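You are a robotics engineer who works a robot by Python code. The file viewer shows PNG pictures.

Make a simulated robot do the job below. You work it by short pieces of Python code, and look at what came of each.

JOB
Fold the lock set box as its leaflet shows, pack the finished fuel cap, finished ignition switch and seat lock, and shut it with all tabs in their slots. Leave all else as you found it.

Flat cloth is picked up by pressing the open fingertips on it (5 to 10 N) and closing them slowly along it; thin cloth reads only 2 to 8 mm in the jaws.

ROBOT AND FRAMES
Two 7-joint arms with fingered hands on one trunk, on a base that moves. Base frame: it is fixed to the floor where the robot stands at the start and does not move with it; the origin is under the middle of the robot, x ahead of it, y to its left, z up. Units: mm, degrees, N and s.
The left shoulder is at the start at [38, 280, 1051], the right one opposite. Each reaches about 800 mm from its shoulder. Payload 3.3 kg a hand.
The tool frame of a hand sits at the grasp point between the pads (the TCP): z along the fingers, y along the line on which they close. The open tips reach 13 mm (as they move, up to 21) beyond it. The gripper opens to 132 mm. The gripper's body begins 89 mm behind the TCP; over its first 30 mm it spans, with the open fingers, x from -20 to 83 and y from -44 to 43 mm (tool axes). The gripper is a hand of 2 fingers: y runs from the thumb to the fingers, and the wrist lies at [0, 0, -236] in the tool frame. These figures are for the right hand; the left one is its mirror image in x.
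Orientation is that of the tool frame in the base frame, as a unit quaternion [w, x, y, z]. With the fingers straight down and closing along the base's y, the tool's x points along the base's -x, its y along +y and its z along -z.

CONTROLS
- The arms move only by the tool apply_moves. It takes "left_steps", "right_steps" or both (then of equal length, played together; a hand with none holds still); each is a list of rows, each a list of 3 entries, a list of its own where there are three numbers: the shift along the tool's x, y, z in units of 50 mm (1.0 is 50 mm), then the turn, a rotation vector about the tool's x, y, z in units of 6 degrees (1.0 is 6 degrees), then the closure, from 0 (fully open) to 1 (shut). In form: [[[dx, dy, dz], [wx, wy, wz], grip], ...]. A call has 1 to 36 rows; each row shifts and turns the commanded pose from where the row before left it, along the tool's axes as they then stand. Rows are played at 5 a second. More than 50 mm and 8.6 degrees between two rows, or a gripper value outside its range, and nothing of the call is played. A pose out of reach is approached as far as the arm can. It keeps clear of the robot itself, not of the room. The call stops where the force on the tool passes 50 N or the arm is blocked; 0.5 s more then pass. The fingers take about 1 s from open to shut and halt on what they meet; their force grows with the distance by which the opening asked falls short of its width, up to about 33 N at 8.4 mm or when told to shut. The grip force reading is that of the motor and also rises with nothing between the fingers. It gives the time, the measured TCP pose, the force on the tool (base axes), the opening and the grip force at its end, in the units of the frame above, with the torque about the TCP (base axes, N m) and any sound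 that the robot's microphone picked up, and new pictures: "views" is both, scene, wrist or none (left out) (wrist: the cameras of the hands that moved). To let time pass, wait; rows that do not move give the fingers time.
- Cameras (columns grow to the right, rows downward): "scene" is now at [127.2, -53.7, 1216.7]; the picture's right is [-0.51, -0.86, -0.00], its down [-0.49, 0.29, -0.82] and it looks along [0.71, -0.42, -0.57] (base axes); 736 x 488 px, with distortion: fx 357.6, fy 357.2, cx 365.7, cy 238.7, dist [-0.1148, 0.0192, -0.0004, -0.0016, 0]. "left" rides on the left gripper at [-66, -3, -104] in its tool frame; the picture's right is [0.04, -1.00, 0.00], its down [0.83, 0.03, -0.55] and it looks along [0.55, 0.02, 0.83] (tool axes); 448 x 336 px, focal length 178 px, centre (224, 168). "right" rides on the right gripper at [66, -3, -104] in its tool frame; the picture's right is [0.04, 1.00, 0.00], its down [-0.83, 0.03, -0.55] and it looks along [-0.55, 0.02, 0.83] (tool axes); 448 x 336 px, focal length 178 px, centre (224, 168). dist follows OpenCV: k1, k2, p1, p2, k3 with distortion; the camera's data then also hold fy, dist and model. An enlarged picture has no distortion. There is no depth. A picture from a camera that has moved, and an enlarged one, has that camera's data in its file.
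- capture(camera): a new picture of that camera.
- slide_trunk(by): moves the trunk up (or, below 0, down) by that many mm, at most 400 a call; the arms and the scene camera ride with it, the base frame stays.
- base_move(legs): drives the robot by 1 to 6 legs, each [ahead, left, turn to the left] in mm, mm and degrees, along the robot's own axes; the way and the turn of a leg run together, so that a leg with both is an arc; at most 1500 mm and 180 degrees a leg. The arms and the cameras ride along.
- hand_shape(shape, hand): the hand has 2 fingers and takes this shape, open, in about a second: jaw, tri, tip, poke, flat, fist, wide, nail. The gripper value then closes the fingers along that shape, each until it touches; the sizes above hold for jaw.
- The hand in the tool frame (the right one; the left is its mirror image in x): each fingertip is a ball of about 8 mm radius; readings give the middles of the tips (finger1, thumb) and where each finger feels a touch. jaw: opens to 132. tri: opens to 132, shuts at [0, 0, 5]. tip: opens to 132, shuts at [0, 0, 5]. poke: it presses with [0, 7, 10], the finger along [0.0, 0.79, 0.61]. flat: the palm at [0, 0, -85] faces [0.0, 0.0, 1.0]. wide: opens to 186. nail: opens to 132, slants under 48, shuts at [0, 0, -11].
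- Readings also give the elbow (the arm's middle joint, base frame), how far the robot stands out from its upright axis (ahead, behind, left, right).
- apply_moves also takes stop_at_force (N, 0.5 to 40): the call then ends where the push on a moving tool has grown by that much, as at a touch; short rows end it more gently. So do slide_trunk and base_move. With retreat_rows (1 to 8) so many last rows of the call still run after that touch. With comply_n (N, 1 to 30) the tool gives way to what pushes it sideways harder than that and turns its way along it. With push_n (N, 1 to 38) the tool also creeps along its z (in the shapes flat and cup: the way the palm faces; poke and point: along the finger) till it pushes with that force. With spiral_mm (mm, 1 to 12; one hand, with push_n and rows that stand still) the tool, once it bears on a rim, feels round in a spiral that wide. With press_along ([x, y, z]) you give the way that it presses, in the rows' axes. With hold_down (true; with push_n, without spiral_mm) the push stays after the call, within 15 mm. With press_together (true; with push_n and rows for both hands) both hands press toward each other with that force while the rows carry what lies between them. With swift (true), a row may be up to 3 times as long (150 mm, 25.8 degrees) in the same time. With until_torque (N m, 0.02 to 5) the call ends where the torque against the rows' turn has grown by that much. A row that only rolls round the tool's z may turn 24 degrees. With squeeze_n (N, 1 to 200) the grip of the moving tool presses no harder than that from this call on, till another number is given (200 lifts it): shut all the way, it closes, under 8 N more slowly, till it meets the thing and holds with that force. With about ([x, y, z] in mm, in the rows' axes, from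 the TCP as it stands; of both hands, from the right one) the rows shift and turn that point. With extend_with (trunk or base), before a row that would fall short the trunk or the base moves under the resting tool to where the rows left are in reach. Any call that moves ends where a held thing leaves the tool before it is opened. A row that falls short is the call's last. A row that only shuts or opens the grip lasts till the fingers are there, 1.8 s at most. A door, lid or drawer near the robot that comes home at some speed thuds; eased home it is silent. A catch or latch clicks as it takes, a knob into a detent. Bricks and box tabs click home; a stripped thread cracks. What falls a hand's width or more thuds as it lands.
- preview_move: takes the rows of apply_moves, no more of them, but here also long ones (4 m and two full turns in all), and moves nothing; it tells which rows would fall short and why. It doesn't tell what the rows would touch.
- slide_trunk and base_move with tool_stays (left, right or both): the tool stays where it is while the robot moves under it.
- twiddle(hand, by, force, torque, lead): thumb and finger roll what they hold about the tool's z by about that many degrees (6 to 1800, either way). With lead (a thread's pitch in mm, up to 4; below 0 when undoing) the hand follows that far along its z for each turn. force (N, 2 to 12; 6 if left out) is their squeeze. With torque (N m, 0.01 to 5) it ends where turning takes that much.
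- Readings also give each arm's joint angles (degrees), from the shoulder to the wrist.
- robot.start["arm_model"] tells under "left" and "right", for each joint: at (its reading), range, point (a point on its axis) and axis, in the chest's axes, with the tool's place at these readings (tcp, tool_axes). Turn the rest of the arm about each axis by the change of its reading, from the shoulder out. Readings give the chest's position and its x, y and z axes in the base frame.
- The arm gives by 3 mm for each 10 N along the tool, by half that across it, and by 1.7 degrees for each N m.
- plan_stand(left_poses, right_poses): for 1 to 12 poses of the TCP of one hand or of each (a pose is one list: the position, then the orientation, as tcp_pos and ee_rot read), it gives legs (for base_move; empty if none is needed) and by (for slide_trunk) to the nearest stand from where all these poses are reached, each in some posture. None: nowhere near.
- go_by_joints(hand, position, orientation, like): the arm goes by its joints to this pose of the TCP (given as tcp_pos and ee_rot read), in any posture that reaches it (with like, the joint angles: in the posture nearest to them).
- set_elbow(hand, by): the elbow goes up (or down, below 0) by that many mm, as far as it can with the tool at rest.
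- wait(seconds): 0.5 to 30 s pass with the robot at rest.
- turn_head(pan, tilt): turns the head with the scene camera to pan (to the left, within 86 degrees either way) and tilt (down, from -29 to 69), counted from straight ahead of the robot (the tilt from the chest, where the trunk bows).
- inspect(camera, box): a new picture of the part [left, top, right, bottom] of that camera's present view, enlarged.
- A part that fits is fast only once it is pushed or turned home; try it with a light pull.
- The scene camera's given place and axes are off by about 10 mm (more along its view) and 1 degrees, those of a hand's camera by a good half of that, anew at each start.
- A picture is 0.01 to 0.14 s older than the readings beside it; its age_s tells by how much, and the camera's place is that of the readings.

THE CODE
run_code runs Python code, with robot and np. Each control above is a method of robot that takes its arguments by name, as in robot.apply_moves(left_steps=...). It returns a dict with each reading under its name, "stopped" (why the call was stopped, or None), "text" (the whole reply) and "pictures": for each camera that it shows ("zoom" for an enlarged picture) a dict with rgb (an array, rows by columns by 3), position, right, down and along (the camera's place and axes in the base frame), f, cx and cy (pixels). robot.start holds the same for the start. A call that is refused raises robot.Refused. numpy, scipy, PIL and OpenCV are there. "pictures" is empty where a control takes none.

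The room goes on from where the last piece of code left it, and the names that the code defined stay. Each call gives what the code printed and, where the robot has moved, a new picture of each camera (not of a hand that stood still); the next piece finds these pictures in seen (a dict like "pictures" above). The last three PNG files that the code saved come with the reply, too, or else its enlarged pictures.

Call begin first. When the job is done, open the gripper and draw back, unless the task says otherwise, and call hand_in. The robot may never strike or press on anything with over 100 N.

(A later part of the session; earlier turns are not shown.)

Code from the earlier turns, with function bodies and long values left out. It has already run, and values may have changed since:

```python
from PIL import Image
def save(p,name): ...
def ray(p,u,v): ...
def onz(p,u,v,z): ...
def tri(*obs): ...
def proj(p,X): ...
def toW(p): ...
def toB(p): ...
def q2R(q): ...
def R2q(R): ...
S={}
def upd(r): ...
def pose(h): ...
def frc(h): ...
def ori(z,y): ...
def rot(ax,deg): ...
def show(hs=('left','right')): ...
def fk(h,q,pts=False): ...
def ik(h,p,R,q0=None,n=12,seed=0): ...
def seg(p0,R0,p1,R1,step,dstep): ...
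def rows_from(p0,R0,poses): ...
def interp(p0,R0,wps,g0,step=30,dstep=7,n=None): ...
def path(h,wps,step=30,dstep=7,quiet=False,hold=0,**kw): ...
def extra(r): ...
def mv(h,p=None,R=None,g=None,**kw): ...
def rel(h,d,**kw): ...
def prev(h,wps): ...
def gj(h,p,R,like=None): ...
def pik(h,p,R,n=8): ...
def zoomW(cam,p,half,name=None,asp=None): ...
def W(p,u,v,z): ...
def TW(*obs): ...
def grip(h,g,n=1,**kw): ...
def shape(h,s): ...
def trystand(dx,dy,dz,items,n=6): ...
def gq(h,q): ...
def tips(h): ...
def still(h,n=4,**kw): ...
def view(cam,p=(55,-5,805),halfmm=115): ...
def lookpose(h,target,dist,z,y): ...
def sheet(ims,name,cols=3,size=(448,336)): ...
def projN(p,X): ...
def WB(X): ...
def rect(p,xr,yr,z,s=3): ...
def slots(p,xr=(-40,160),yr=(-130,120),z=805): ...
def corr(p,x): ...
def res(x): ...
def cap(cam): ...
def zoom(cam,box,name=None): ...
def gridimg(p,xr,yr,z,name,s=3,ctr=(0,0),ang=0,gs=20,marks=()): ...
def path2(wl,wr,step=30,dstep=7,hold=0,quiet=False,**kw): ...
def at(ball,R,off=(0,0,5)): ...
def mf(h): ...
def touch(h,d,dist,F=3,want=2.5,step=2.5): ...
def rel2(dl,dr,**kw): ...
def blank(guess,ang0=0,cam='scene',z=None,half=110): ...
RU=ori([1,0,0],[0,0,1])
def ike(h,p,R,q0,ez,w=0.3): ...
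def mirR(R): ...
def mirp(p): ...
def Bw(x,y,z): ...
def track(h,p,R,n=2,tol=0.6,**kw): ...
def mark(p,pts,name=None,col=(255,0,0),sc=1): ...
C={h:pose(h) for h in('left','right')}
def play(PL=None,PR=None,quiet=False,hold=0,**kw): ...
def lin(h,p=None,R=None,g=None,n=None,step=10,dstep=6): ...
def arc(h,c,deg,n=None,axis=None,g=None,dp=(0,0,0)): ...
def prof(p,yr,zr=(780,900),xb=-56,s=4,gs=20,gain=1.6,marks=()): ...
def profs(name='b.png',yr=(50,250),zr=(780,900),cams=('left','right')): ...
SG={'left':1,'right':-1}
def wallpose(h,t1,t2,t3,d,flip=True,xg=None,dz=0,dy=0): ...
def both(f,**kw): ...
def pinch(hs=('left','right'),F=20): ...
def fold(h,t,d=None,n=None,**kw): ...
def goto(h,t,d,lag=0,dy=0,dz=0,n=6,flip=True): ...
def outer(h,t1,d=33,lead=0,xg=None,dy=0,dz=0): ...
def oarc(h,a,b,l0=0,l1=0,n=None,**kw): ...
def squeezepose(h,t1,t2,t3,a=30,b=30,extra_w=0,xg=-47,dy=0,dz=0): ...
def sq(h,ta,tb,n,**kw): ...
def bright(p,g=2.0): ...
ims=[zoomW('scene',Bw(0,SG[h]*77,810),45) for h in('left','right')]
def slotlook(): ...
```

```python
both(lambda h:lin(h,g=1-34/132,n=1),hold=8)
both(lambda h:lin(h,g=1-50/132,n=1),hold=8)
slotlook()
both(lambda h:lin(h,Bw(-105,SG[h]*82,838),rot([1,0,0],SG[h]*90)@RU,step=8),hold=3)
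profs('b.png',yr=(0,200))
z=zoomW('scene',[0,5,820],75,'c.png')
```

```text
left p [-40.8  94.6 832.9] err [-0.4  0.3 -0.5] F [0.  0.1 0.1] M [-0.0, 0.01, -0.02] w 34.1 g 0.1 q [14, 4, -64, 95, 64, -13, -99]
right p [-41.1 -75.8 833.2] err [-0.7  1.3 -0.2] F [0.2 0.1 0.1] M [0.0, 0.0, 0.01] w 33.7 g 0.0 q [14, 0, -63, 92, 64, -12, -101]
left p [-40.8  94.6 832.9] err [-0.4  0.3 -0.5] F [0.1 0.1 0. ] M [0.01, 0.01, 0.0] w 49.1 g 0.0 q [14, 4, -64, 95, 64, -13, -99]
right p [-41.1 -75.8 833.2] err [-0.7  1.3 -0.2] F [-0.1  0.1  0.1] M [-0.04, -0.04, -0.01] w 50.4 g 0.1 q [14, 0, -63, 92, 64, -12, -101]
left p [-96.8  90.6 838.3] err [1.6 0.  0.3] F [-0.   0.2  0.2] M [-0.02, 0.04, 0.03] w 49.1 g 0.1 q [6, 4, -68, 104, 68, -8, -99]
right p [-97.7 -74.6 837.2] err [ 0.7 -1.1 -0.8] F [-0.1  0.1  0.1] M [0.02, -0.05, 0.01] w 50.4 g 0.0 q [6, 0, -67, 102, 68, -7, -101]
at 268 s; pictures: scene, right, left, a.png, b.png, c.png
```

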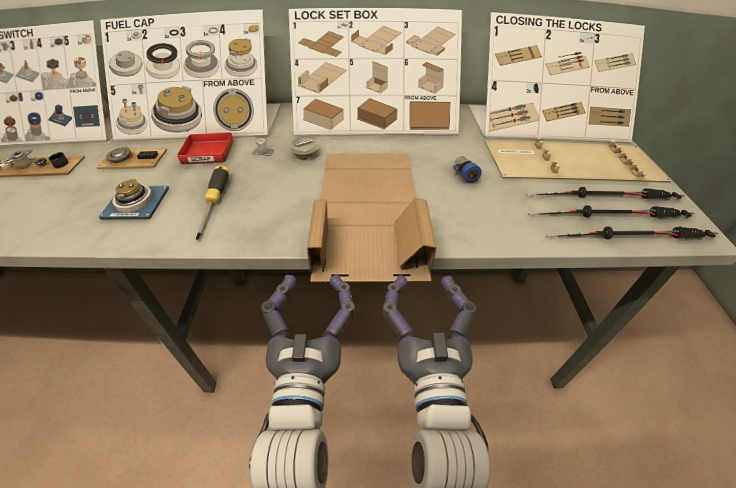

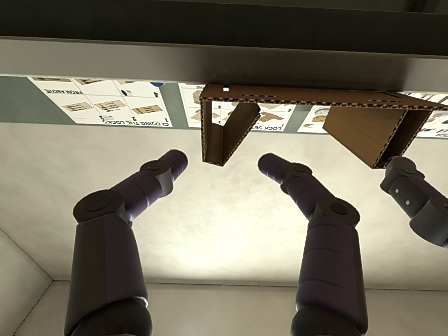

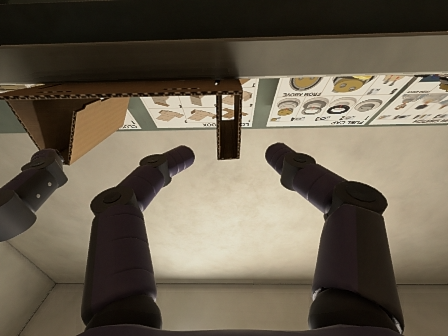

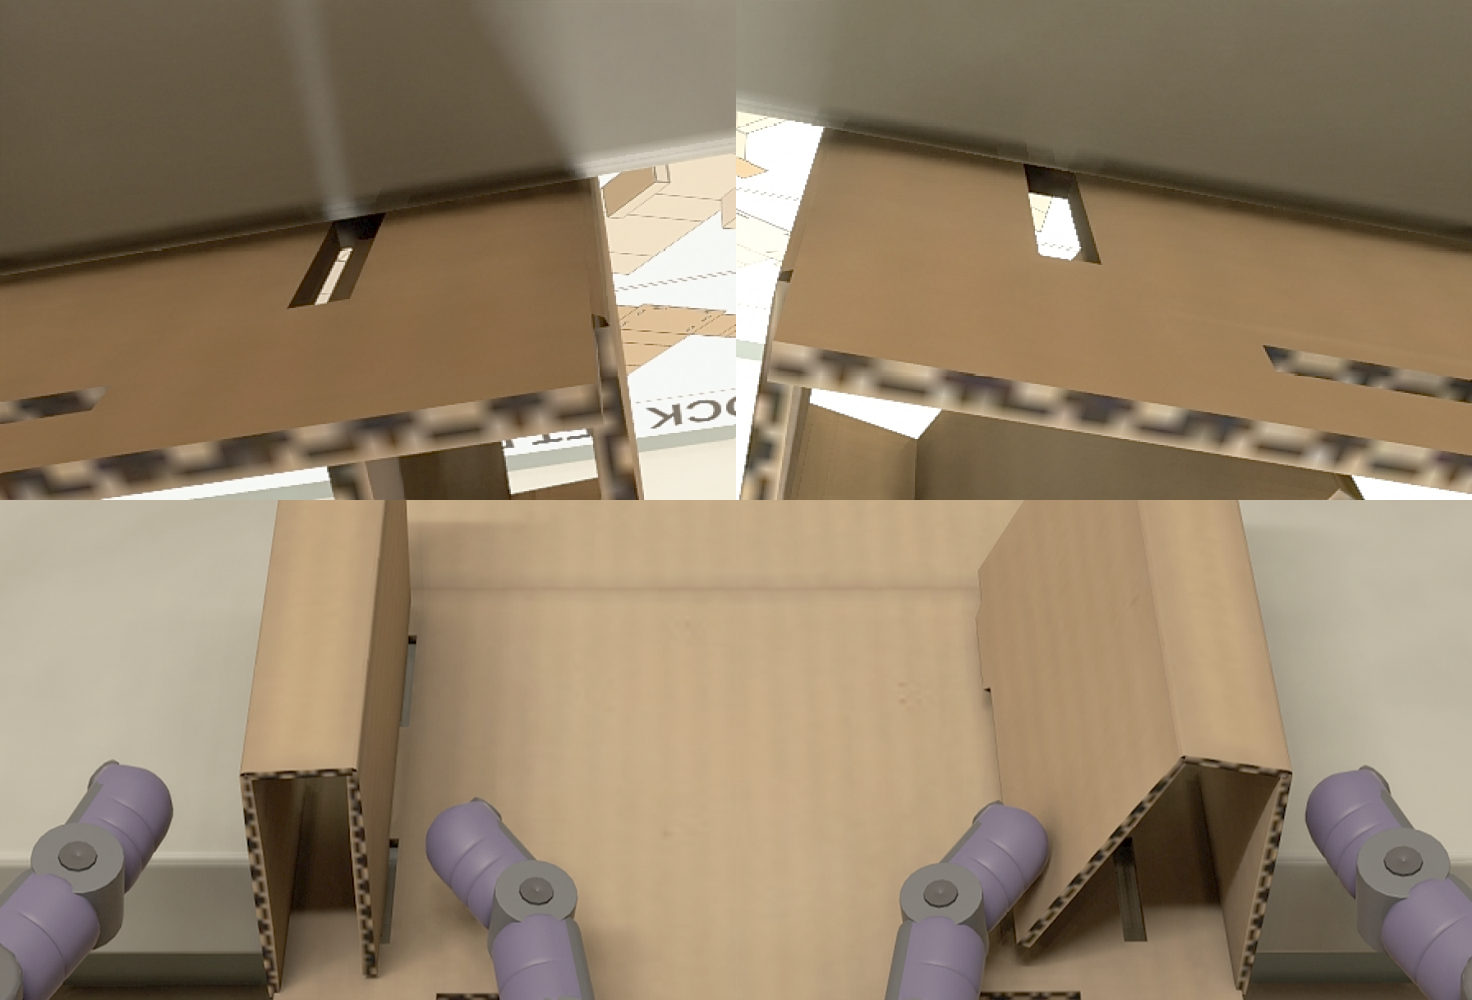

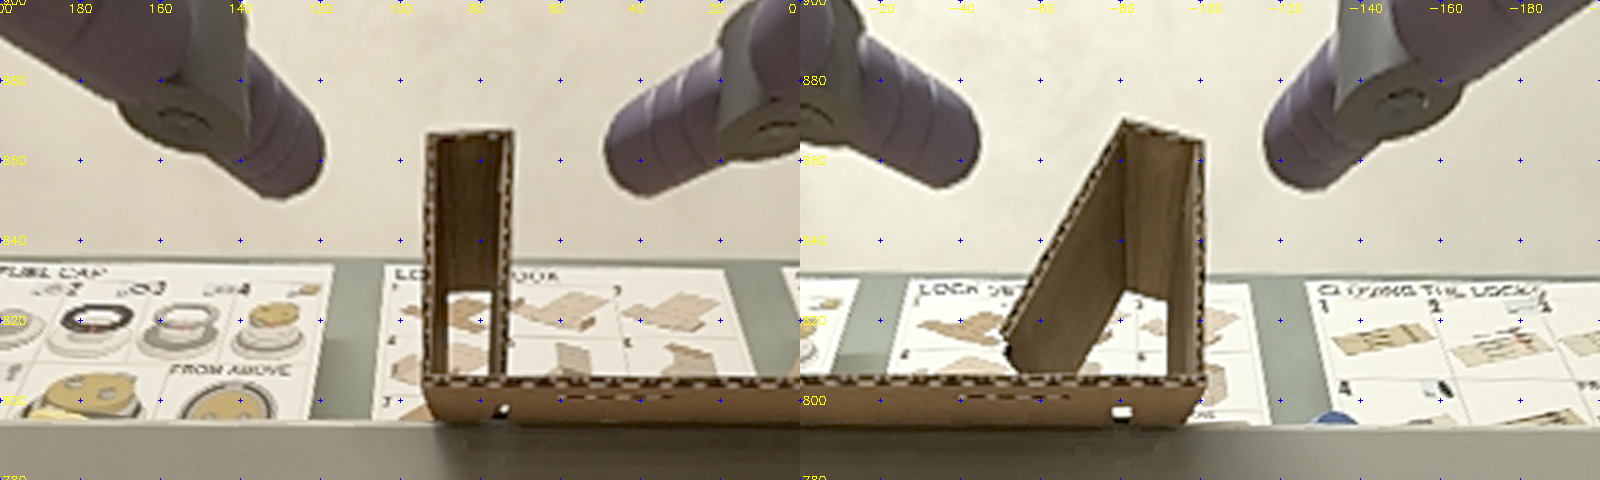

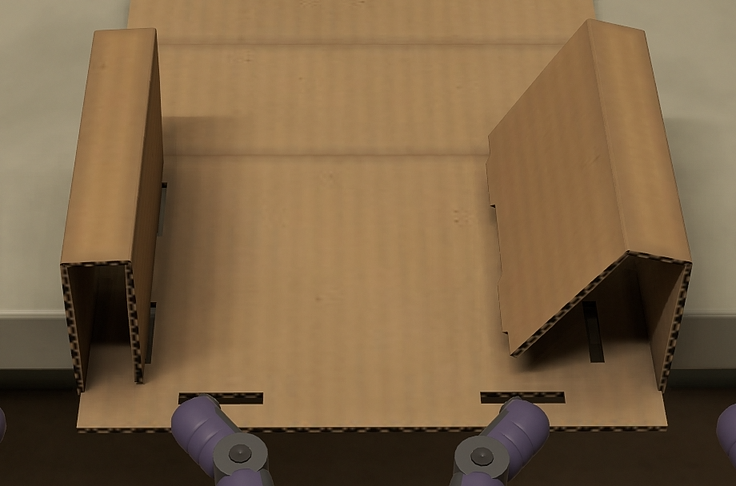

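```python
z=zoomW('scene',[0,5,803],90,'c.png')
def blank2(z,pFL,pFR):
    a=W(z,*pFL,803)[:2];b=W(z,*pFR,803)[:2];v=a-b;ang=np.degrees(np.arctan2(-v[0],v[1]));c=(a+b)/2+71*np.array([np.cos(np.radians(ang)),np.sin(np.radians(ang))])
    print('front edge',np.linalg.norm(v),c,ang);return c,ang
try: BC,BA=blank([7,5])
except Exception as e: print(e)
```

```text
code28:9: RuntimeWarning: Mean of empty slice.
  A=SL[[i for i,j in pr]];B=C[[j for i,j in pr]];Am,Bm=A-A.mean(0),B-B.mean(0)
numpy/_core/_methods.py:136: RuntimeWarning: invalid value encountered in divide
  ret = um.true_divide(
code28:10: RuntimeWarning: Mean of empty slice.
  a=np.degrees(np.arctan2((Am[:,0]*Bm[:,1]-Am[:,1]*Bm[:,0]).sum(),(Am*Bm).sum()));g=B.mean(0)-A.mean(0)@rot([0,0,1],a)[:2,:2].T
zero-size array to reduction operation maximum which has no identity
at 268 s; pictures: c.png
```

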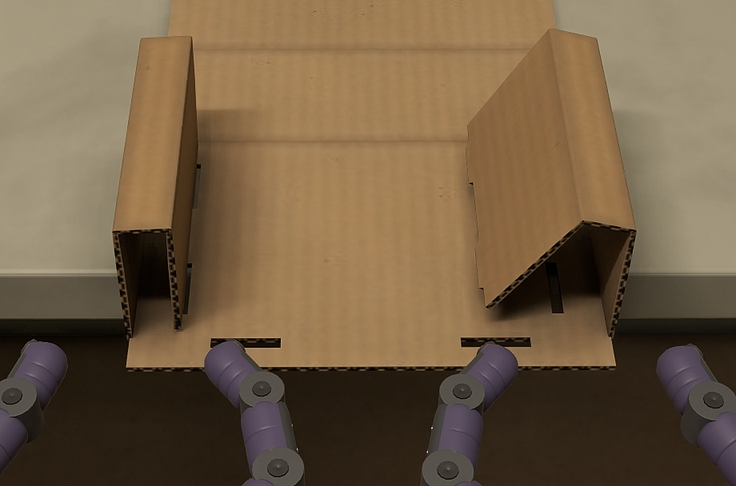

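```python
BC,BA=blank2(z,(126,367),(616,366))
for h in C: C[h]=(0.5*(pose(h)[0]+C[h][0]),C[h][1])
tl=[90,90,90];tr=[87,78,75]
play(lin('left',*squeezepose('left',*tl,extra_w=18,xg=-100),n=4),lin('right',*squeezepose('right',*tr,extra_w=18,xg=-100,a=26,b=34),n=4),hold=4)
play(lin('left',*squeezepose('left',*tl,extra_w=18),n=6),lin('right',*squeezepose('right',*tr,extra_w=18,a=26,b=34),n=6),hold=2)
play(lin('left',*squeezepose('left',*tl,extra_w=-2.5),n=1),hold=6,squeeze_n=6)
r=play(None,sq('right',tr,[91,89,87],14,a=26,b=34),hold=6,squeeze_n=8)
print(S['right_fingertips'])
profs('b.png',yr=(0,200));slotlook()
```

```text
front edge 192.8695198536131 [5.3 5.4] 0.45196291845809106
left p [-96.9  91.3 833.4] err [-1.5  0.3 -1.1] F [0.2 0.4 0.1] M [-0.02, -0.04, -0.01] w 40.3 g 0.1 q [6, 3, -67, 103, 68, -8, -98]
right p [-94.6 -75.5 842.1] err [-0.6  1.5  0.7] F [ 0.  -0.   0.1] M [0.02, -0.02, 0.02] w 55.1 g 0.0 q [6, 0, -66, 103, 67, -7, -94]
left p [-43.   91.2 833.2] err [-0.6 -0.3 -1.3] F [-0.  -0.1 -0.2] M [-0.01, -0.01, 0.05] w 40.7 g 0.1 q [14, 2, -63, 95, 64, -12, -92]
right p [-40.4 -75.7 840.6] err [ 0.6  0.9 -0.8] F [ 0.3 -0.2 -0.4] M [-0.02, 0.02, 0.01] w 55.1 g 0.1 q [13, -1, -62, 94, 62, -12, -87]
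left p [-43.2  91.1 833.6] err [-0.8 -0.4 -0.9] F [-0.  -0.2 -0.1] M [0.01, -0.03, 0.01] w 21.9 g 5.7 q [14, 2, -63, 95, 64, -12, -92]
right p [-42.3 -79.8 835.2] err [-1.3 -0.   0.4] F [-0.3 -1.3  1.4] M [-0.03, 0.01, -0.03] w 24.2 g 0.8 q [14, 1, -64, 94, 64, -13, -103]
[[0.1, 18.4, 5.1], [-0.3, -21.5, 5.0]]
at 279 s; pictures: scene, right, left, b.png, a.png
```

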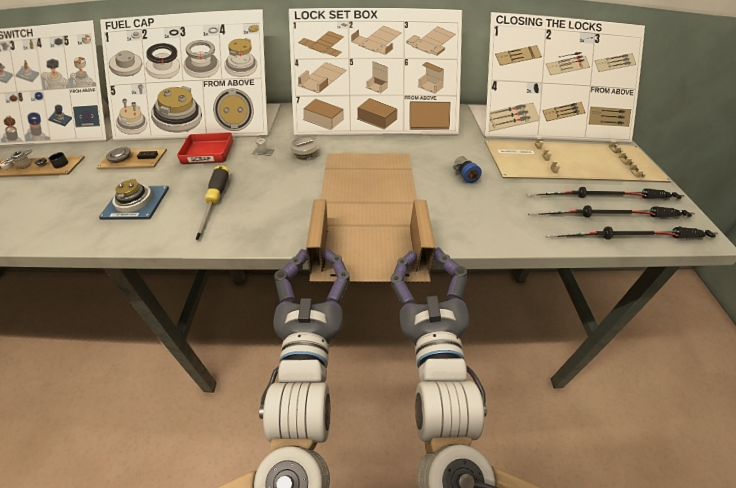

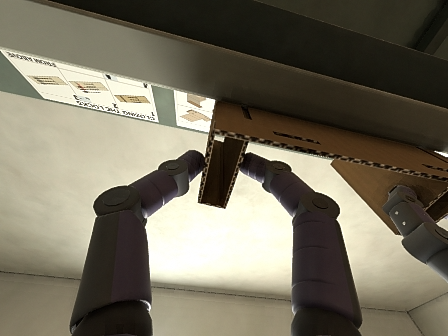

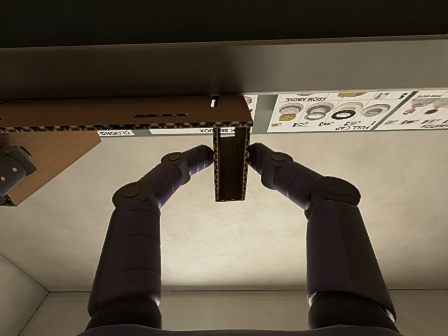

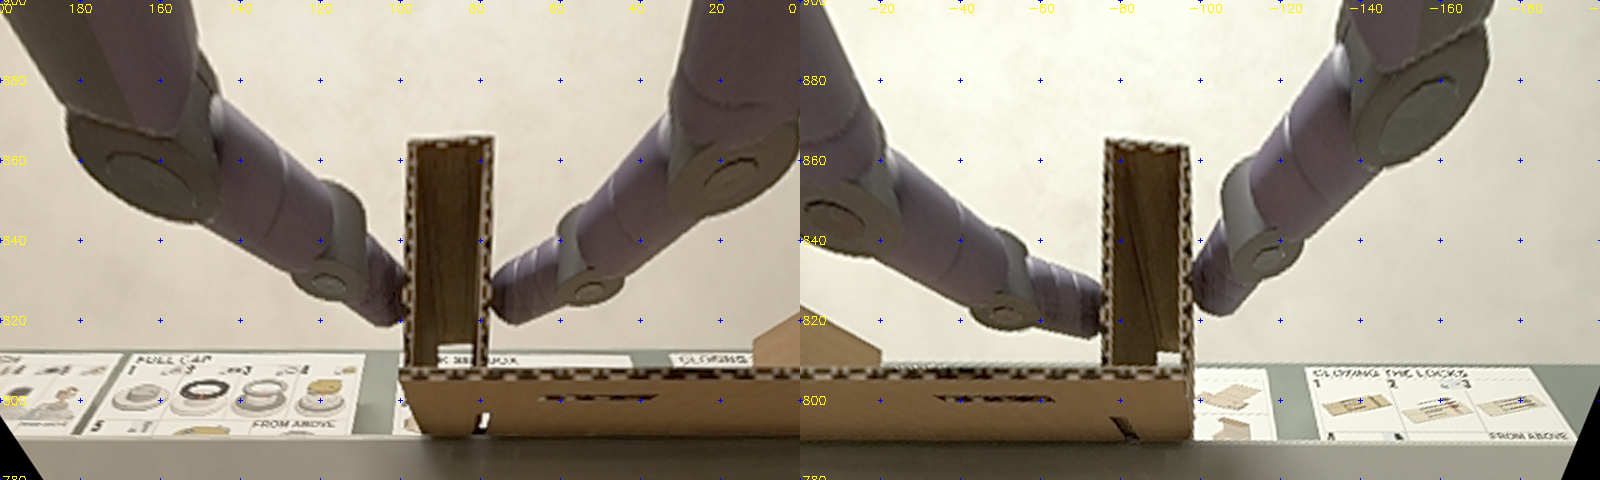

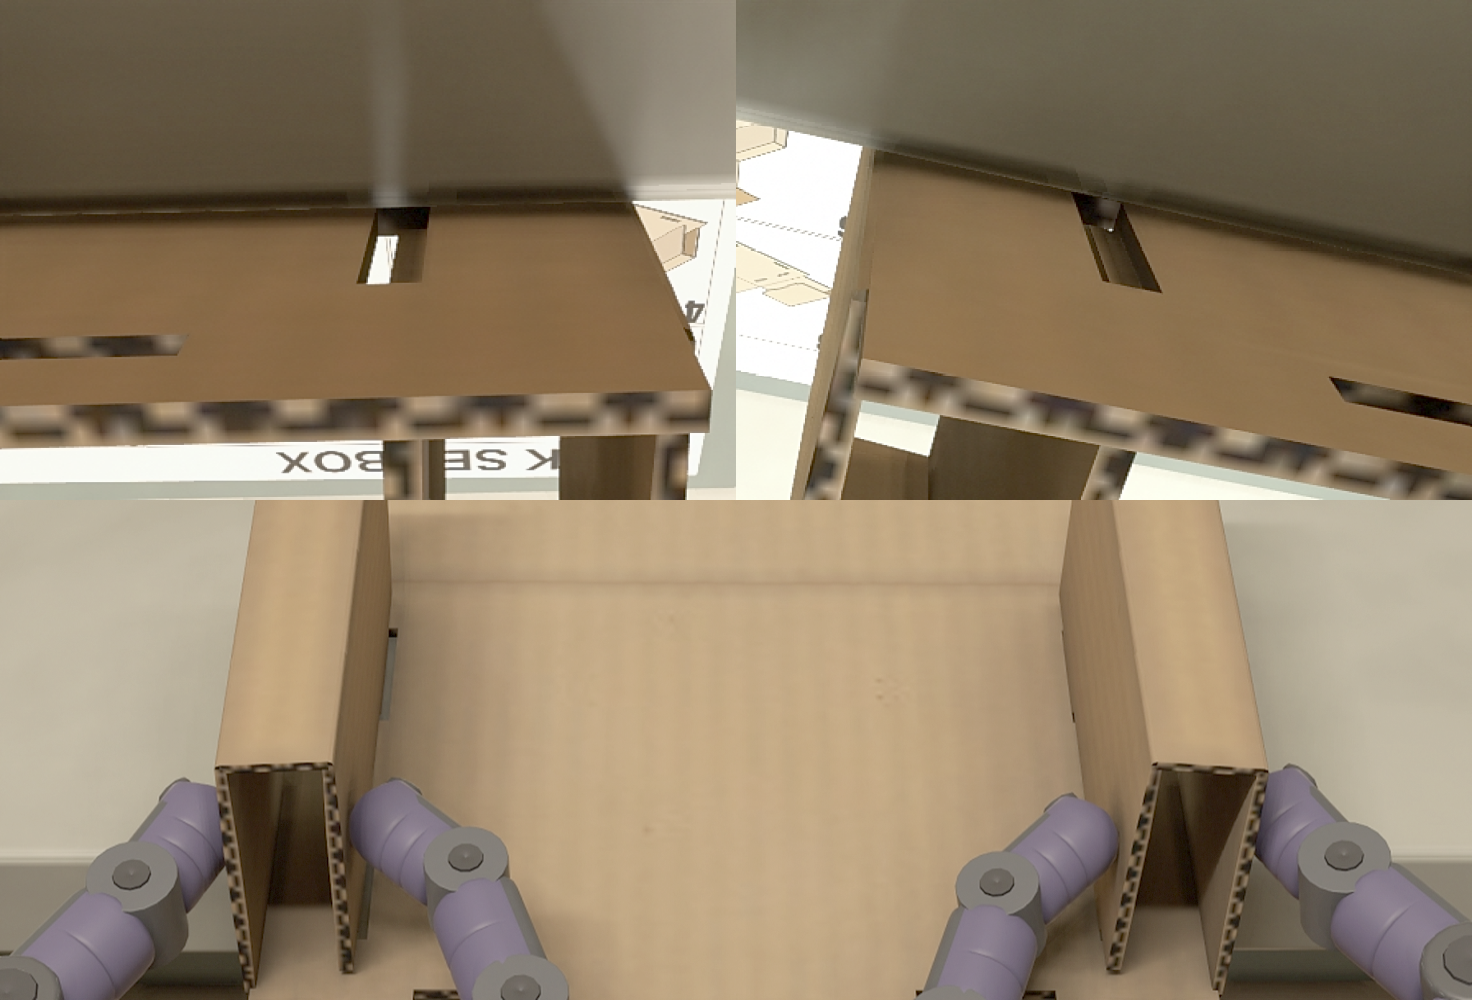

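```python
r=play(None,arc('right',C['right'][0],-8,n=8,dp=(0,0.5,-2)),hold=5)
print(S['right_fingertips'])
profs('b.png',yr=(0,200));slotlook()
```

```text
> stopped in row 2 (right hand): the held thing left the tool; the commanded pose is now the measured one
right p [-42.6 -77.7 833.4] err [0. 0. 0.] F [-0.3 -1.3  1.4] M [-0.03, 0.03, 0.0] w 24.8 g 0.1 q [14, 1, -64, 94, 64, -13, -103]
[[1.4, 21.5, 4.3], [0.3, -22.4, 5.8]]
at 280 s; pictures: scene, b.png, a.png
```

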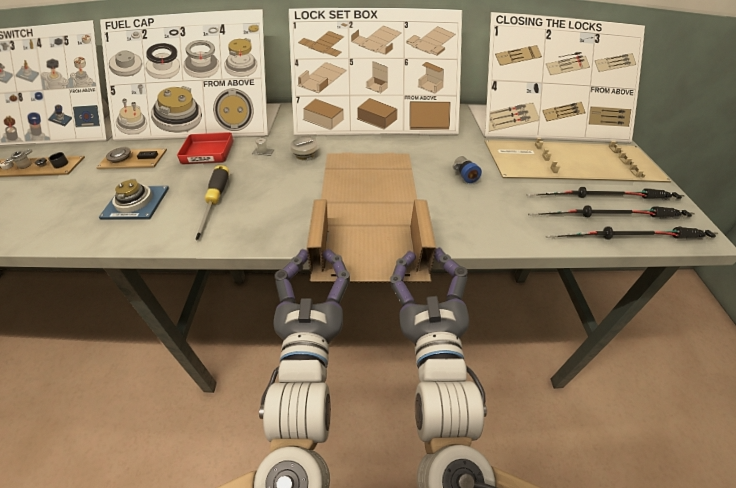

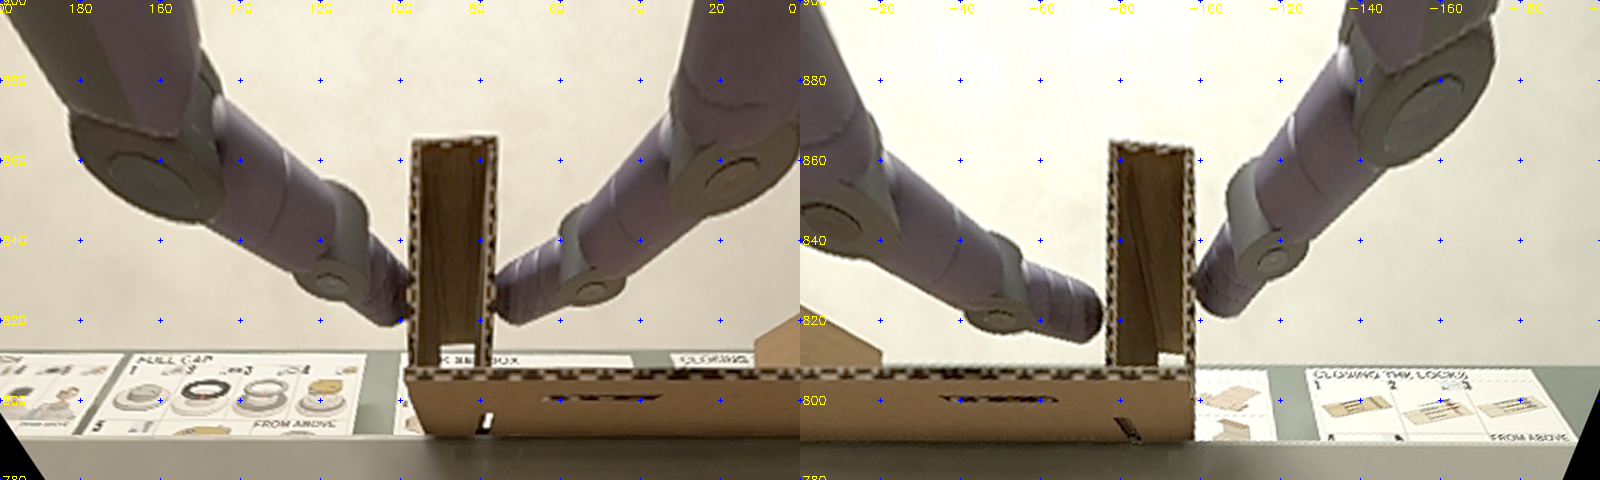

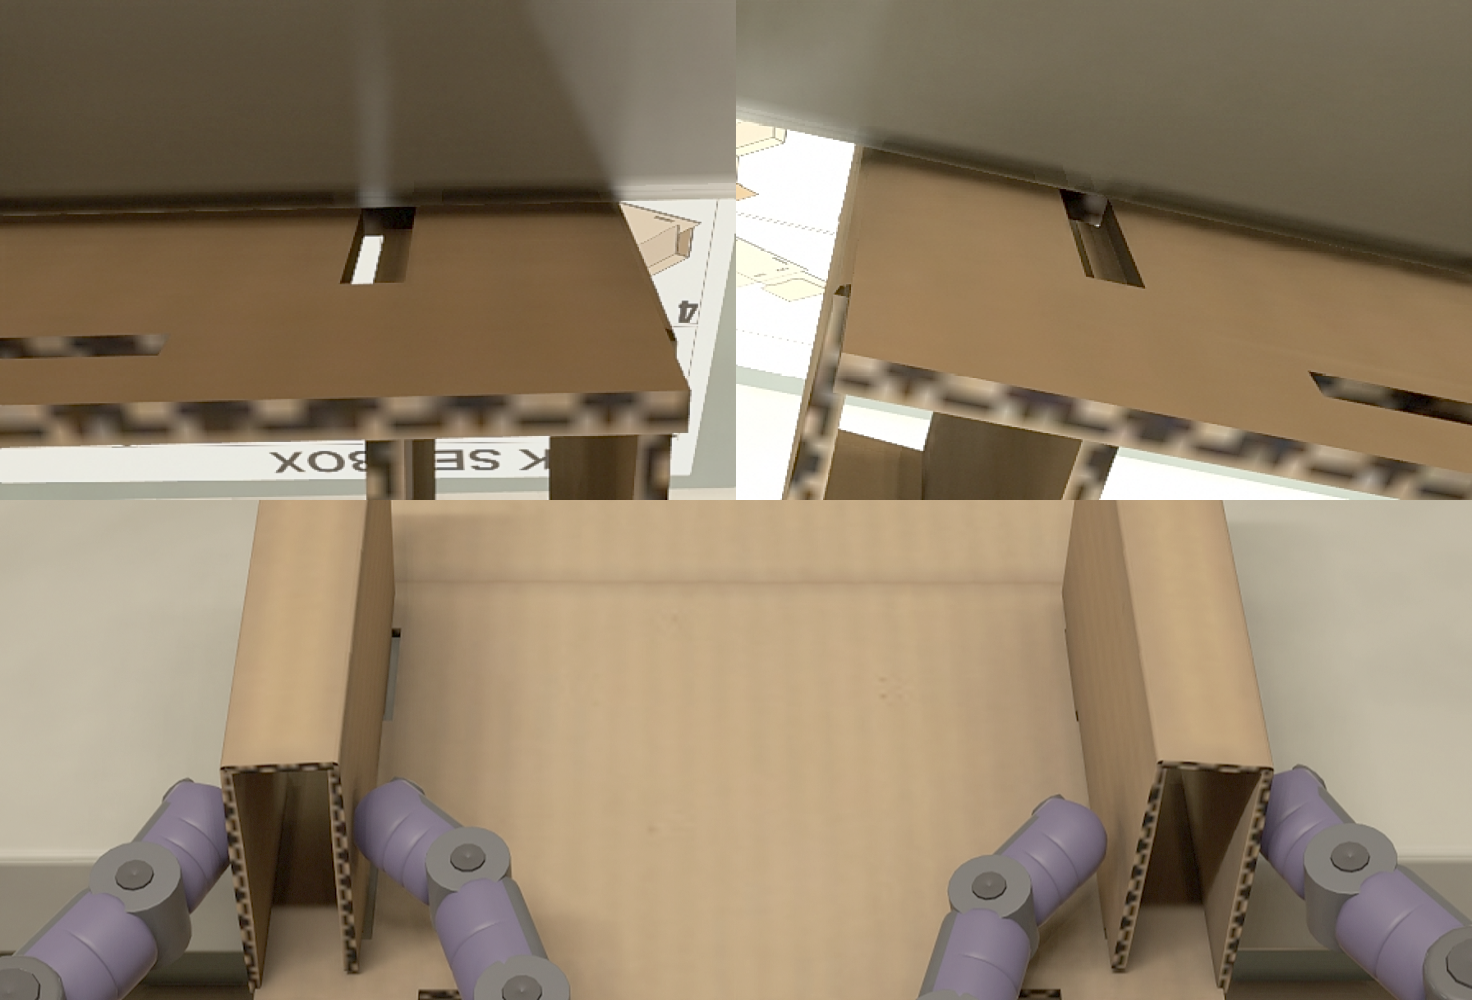

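```python
r=play(None,lin('right',g=1-34/132,n=1),hold=8)
r=play(None,lin('right',g=1-48/132,n=1),hold=8)
profs('b.png',yr=(0,200));slotlook()
```

```text
right p [-42.1 -78.  835.1] err [ 0.4 -0.4  1.7] F [ 0.2 -0.2  0.1] M [0.0, 0.0, -0.01] w 33.9 g 0.1 q [14, 1, -64, 94, 64, -13, -103]
right p [-42.1 -78.  835.1] err [ 0.4 -0.4  1.7] F [-0.1 -0.1 -0.1] M [0.01, -0.01, 0.0] w 46.8 g 0.0 q [14, 1, -64, 94, 64, -13, -103]
at 284 s; pictures: scene, right, b.png, a.png
```

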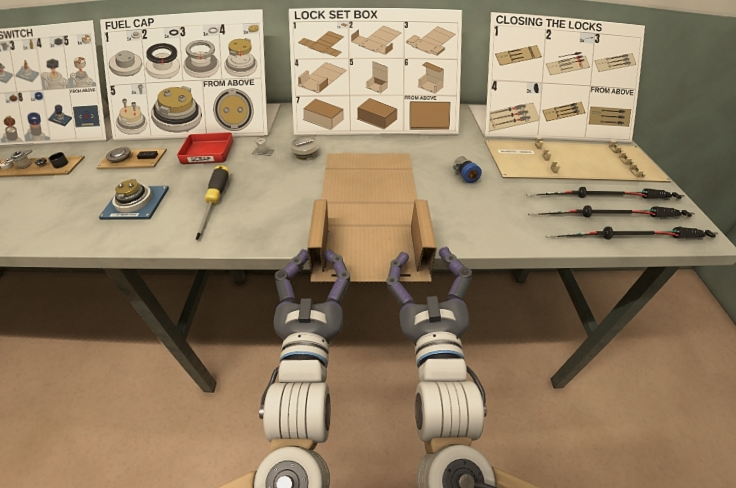

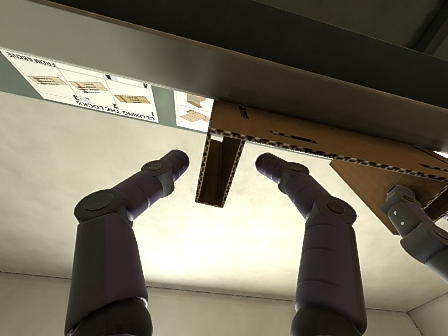

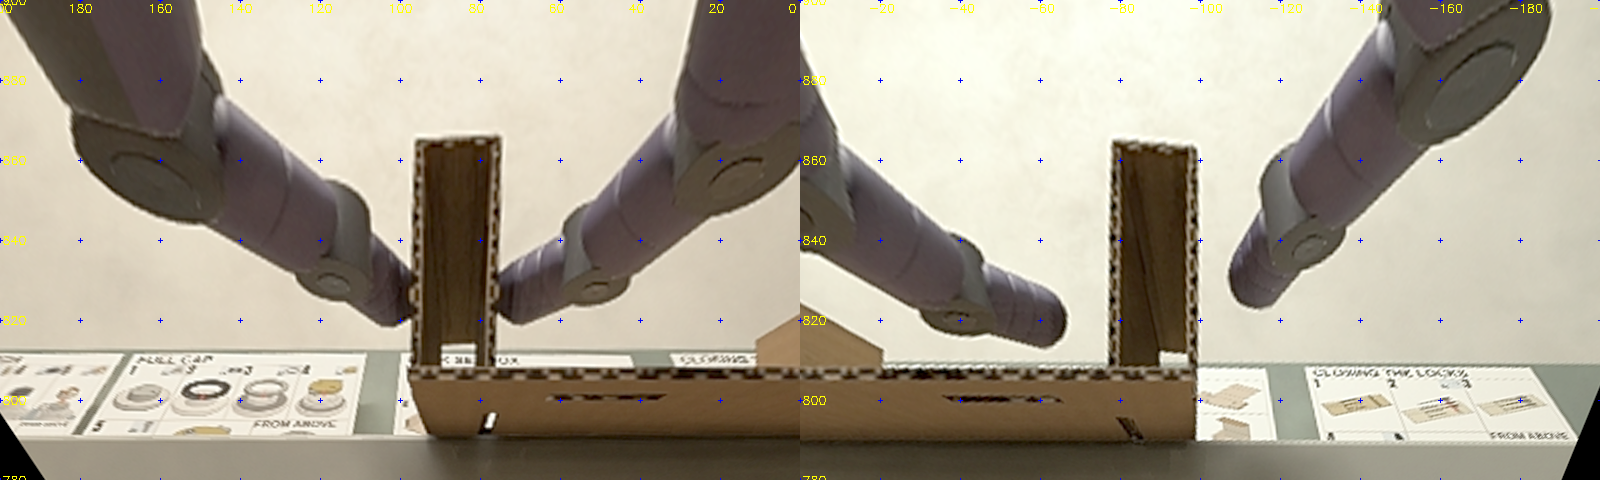

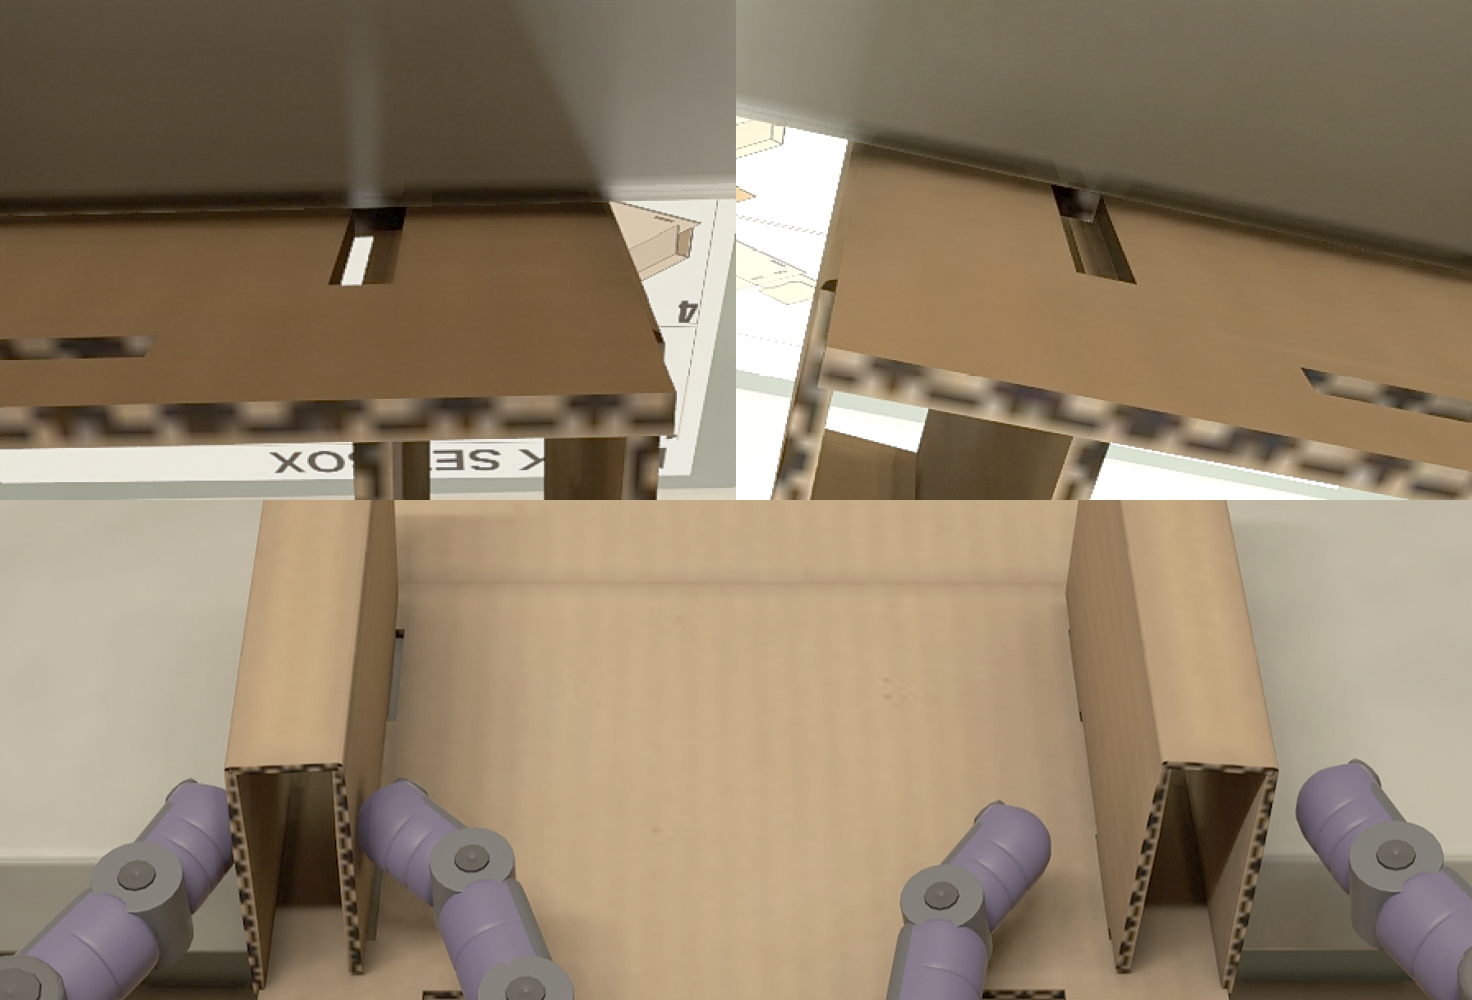

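```python
play(lin('left',g=1-48/132,n=1),hold=8,quiet=True)
both(lambda h:lin(h,Bw(-125,SG[h]*100,836),step=10),quiet=True)
z=zoomW('scene',[0,5,803],90,'c.png')
both(lambda h:lin(h,Bw(-125,SG[h]*105,834),rot([1,0,0],SG[h]*20)@RU,g=1-88/132,dstep=7),hold=4)
```

```text
Traceback (most recent call last):
  File "code59", line 5, in <module>
    both(lambda h:lin(h,Bw(-125,SG[h]*105,834),rot([1,0,0],SG[h]*20)@RU,g=1-88/132,dstep=7),hold=4)
    ~~~~^^^^^^^^^^^^^^^^^^^^^^^^^^^^^^^^^^^^^^^^^^^^^^^^^^^^^^^^^^^^^^^^^^^^^^^^^^^^^^^^^^^^^^^^^^^
  File "code39", line 7, in both
    def both(f,**kw): return play(f('left'),f('right'),**kw)
                             ~~~~^^^^^^^^^^^^^^^^^^^^^^^^^^^
  File "code34", line 9, in play
    r=upd(robot.apply_moves(**{h+'_steps':a[i:i+36] for h,a in args.items()},**kw))
          ~~~~~~~~~~~~~~~~~^^^^^^^^^^^^^^^^^^^^^^^^^^^^^^^^^^^^^^^^^^^^^^^^^^^^^^^
Refused: give rows for one hand, or as many for the one as for the other
at 289 s; pictures: scene, right, left, c.png
```

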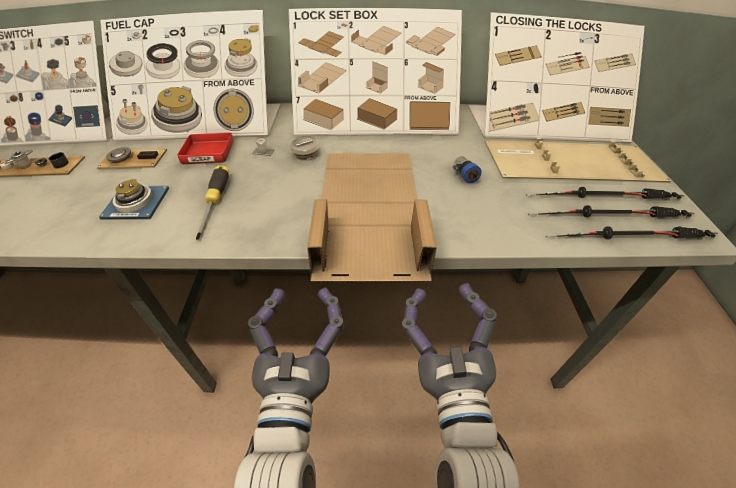

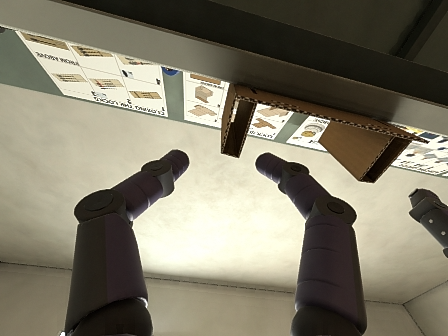

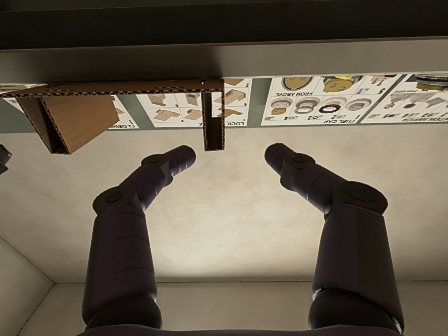

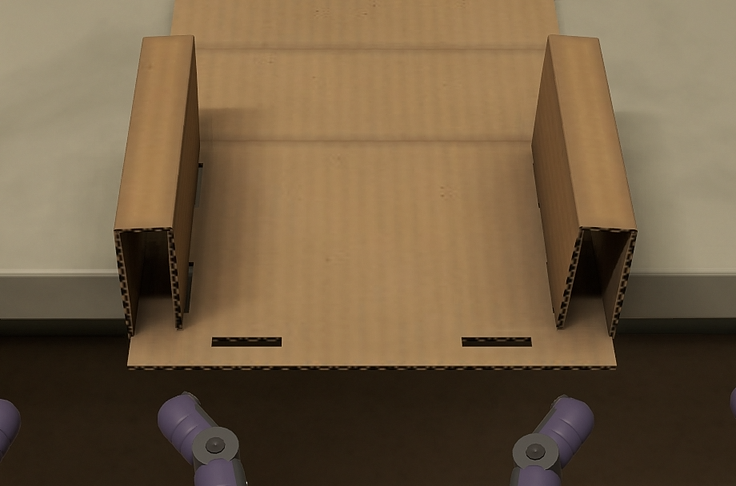

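```python
_play=play
def play(PL=None,PR=None,**kw):
    if PL is not None and PR is not None:
        n=max(len(PL),len(PR));PL=list(PL)+[PL[-1]]*(n-len(PL));PR=list(PR)+[PR[-1]]*(n-len(PR))
    return _play(PL,PR,**kw)
def one(h,P,**kw): return play(P if h=='left' else None,P if h=='right' else None,**kw)
BC,BA=blank2(z,(127,366),(617,365))
play(lin('left',Bw(-125,190,834),step=15),lin('right',Bw(-125,-80,834),RU,g=1-86/132,dstep=7),hold=4)
def seat(h):
    s=SG[h]
    one(h,lin(h,Bw(-48,s*79,833.6),RU,step=10),hold=3)
    one(h,lin(h,g=1-70/132,n=1),hold=4,squeeze_n=8)
    keep=C[h]
    for i in range(2):
        one(h,lin(h,g=1-58/132,n=1),hold=6,squeeze_n=8);C[h]=keep
    print(S[h+'_fingertips'],S.get(h+'_touch'))
seat('right')
Image.fromarray(prof(cap('right'),(-200,0))).save('a.png')
```

```text
front edge 193.0893967202952 [5.8 4.8] 0.45525008500915354
left p [-123.4  195.7  832.7] err [-2.7  2.  -1.3] F [0.3 0.1 0.5] M [0.03, -0.01, 0.0] w 48.2 g 0.1 q [0, 24, -65, 119, 68, -9, -92]
right p [-118.6  -77.1  835.1] err [ 0.  -0.9  1.1] F [0.2 0.  0.4] M [-0.02, 0.02, -0.02] w 82.7 g 0.1 q [-6, -3, -57, 106, 56, 0, -16]
right p [-40.9 -74.6 835.6] err [0.8 0.  2. ] F [0.2 0.3 0.1] M [-0.02, -0.02, -0.01] w 82.7 g 0.1 q [5, -7, -49, 95, 50, -5, -10]
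right p [-40.9 -74.6 835.5] err [ 0.7 -0.   1.9] F [-0.2  0.1  0. ] M [0.01, -0.01, 0.03] w 69.2 g 0.1 q [5, -7, -49, 95, 50, -5, -10]
   > heard: click, click
right p [-40.9 -74.6 835.5] err [ 0.7 -0.   1.9] F [0.  0.4 0.1] M [0.02, 0.01, 0.0] w 61.3 g 7.9 q [5, -7, -49, 95, 50, -5, -10]
right p [-40.9 -74.6 835.5] err [ 0.7 -0.   1.9] F [0.2 0.1 0.3] M [0.05, 0.02, -0.04] w 61.1 g 8.3 q [5, -7, -49, 95, 50, -5, -10]
[[0.4, 38.9, 4.7], [-0.1, -38.9, 4.3]] [[0.6, 33.1, 5.1], [0.1, -34.3, 3.3]]
at 301 s; pictures: scene, right, left, a.png
```

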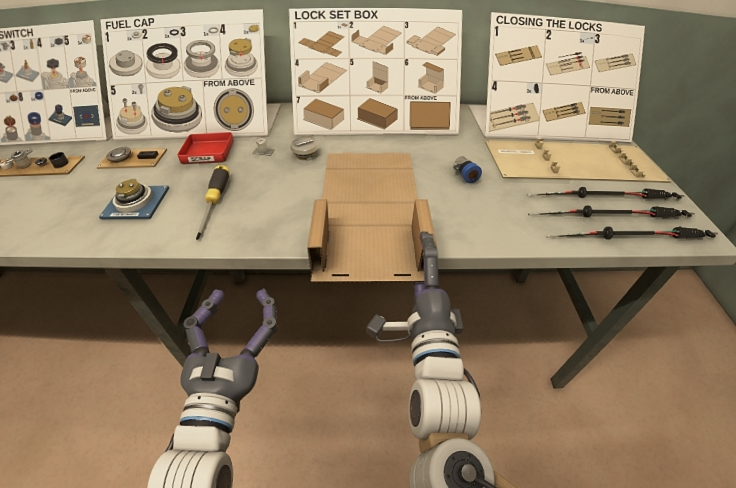

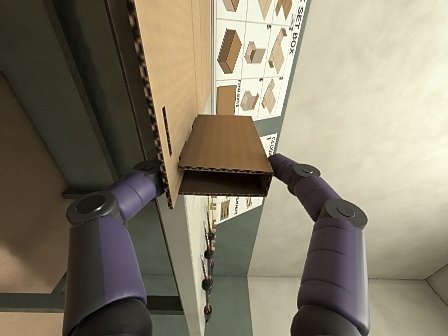

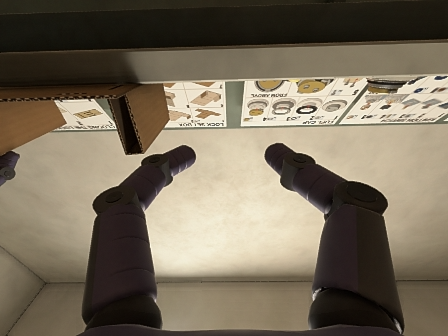

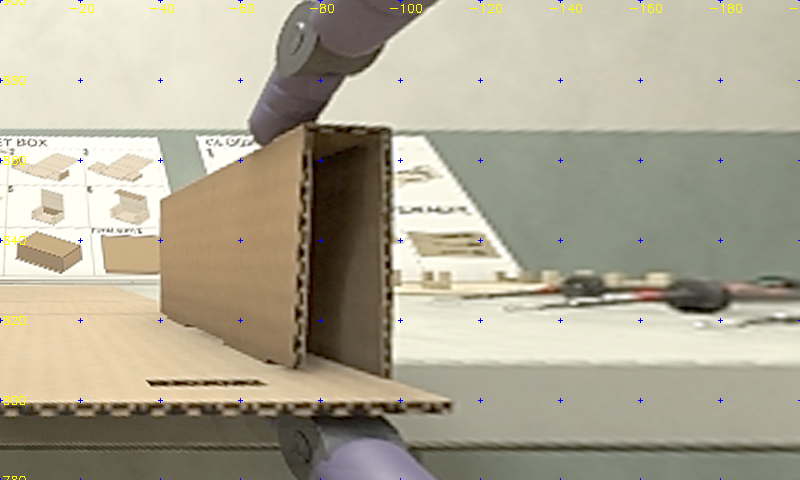

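```python
one('right',lin('right',g=1-86/132,n=1),hold=6,quiet=True)
one('right',lin('right',Bw(-125,-80,834),step=10),quiet=True)
play(lin('left',Bw(-125,150,834),RU,g=1-86/132,dstep=7),lin('right',Bw(-125,-190,834),step=15),hold=2,quiet=True)
one('left',lin('left',Bw(-115,80,834),RU),hold=3)
C['left']=(0.5*(pose('left')[0]+C['left'][0]),C['left'][1])
z=zoomW('scene',[0,5,803],90,'c.png')
seat('left')
Image.fromarray(prof(cap('left'),(0,200))).save('a.png')
```

```text
left p [-111.7   84.   834.1] err [-1.9  0.1  0.1] F [-0.1 -0.3  0. ] M [0.01, -0.02, 0.0] w 83.4 g 0.0 q [-1, 1, -62, 105, 62, -2, -12]
left p [-43.3  84.4 834.1] err [-0.5  1.1  0.5] F [-0.   0.1 -0. ] M [0.03, 0.02, 0.03] w 83.4 g 0.0 q [8, -2, -55, 95, 56, -7, -6]
left p [-43.4  84.4 834.2] err [-0.5  1.   0.6] F [-0.1 -0.   0.2] M [-0.03, -0.02, 0.01] w 69.1 g 0.0 q [8, -2, -55, 95, 56, -7, -6]
left p [-43.4  84.4 834.2] err [-0.5  1.   0.6] F [ 0.1 -0.  -0.2] M [-0.02, 0.03, 0.01] w 61.6 g 7.8 q [8, -2, -55, 95, 56, -7, -6]
left p [-43.4  84.4 834.2] err [-0.5  1.   0.6] F [-0.1  0.1 -0. ] M [-0.0, 0.04, -0.02] w 61.6 g 8.1 q [8, -2, -55, 95, 56, -7, -6]
[[-0.4, 39.1, 5.4], [0.0, -39.6, 4.3]] [[0.1, 32.2, 4.9], [0.2, -34.3, 5.2]]
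at 318 s; pictures: scene, right, left, c.png, a.png
```

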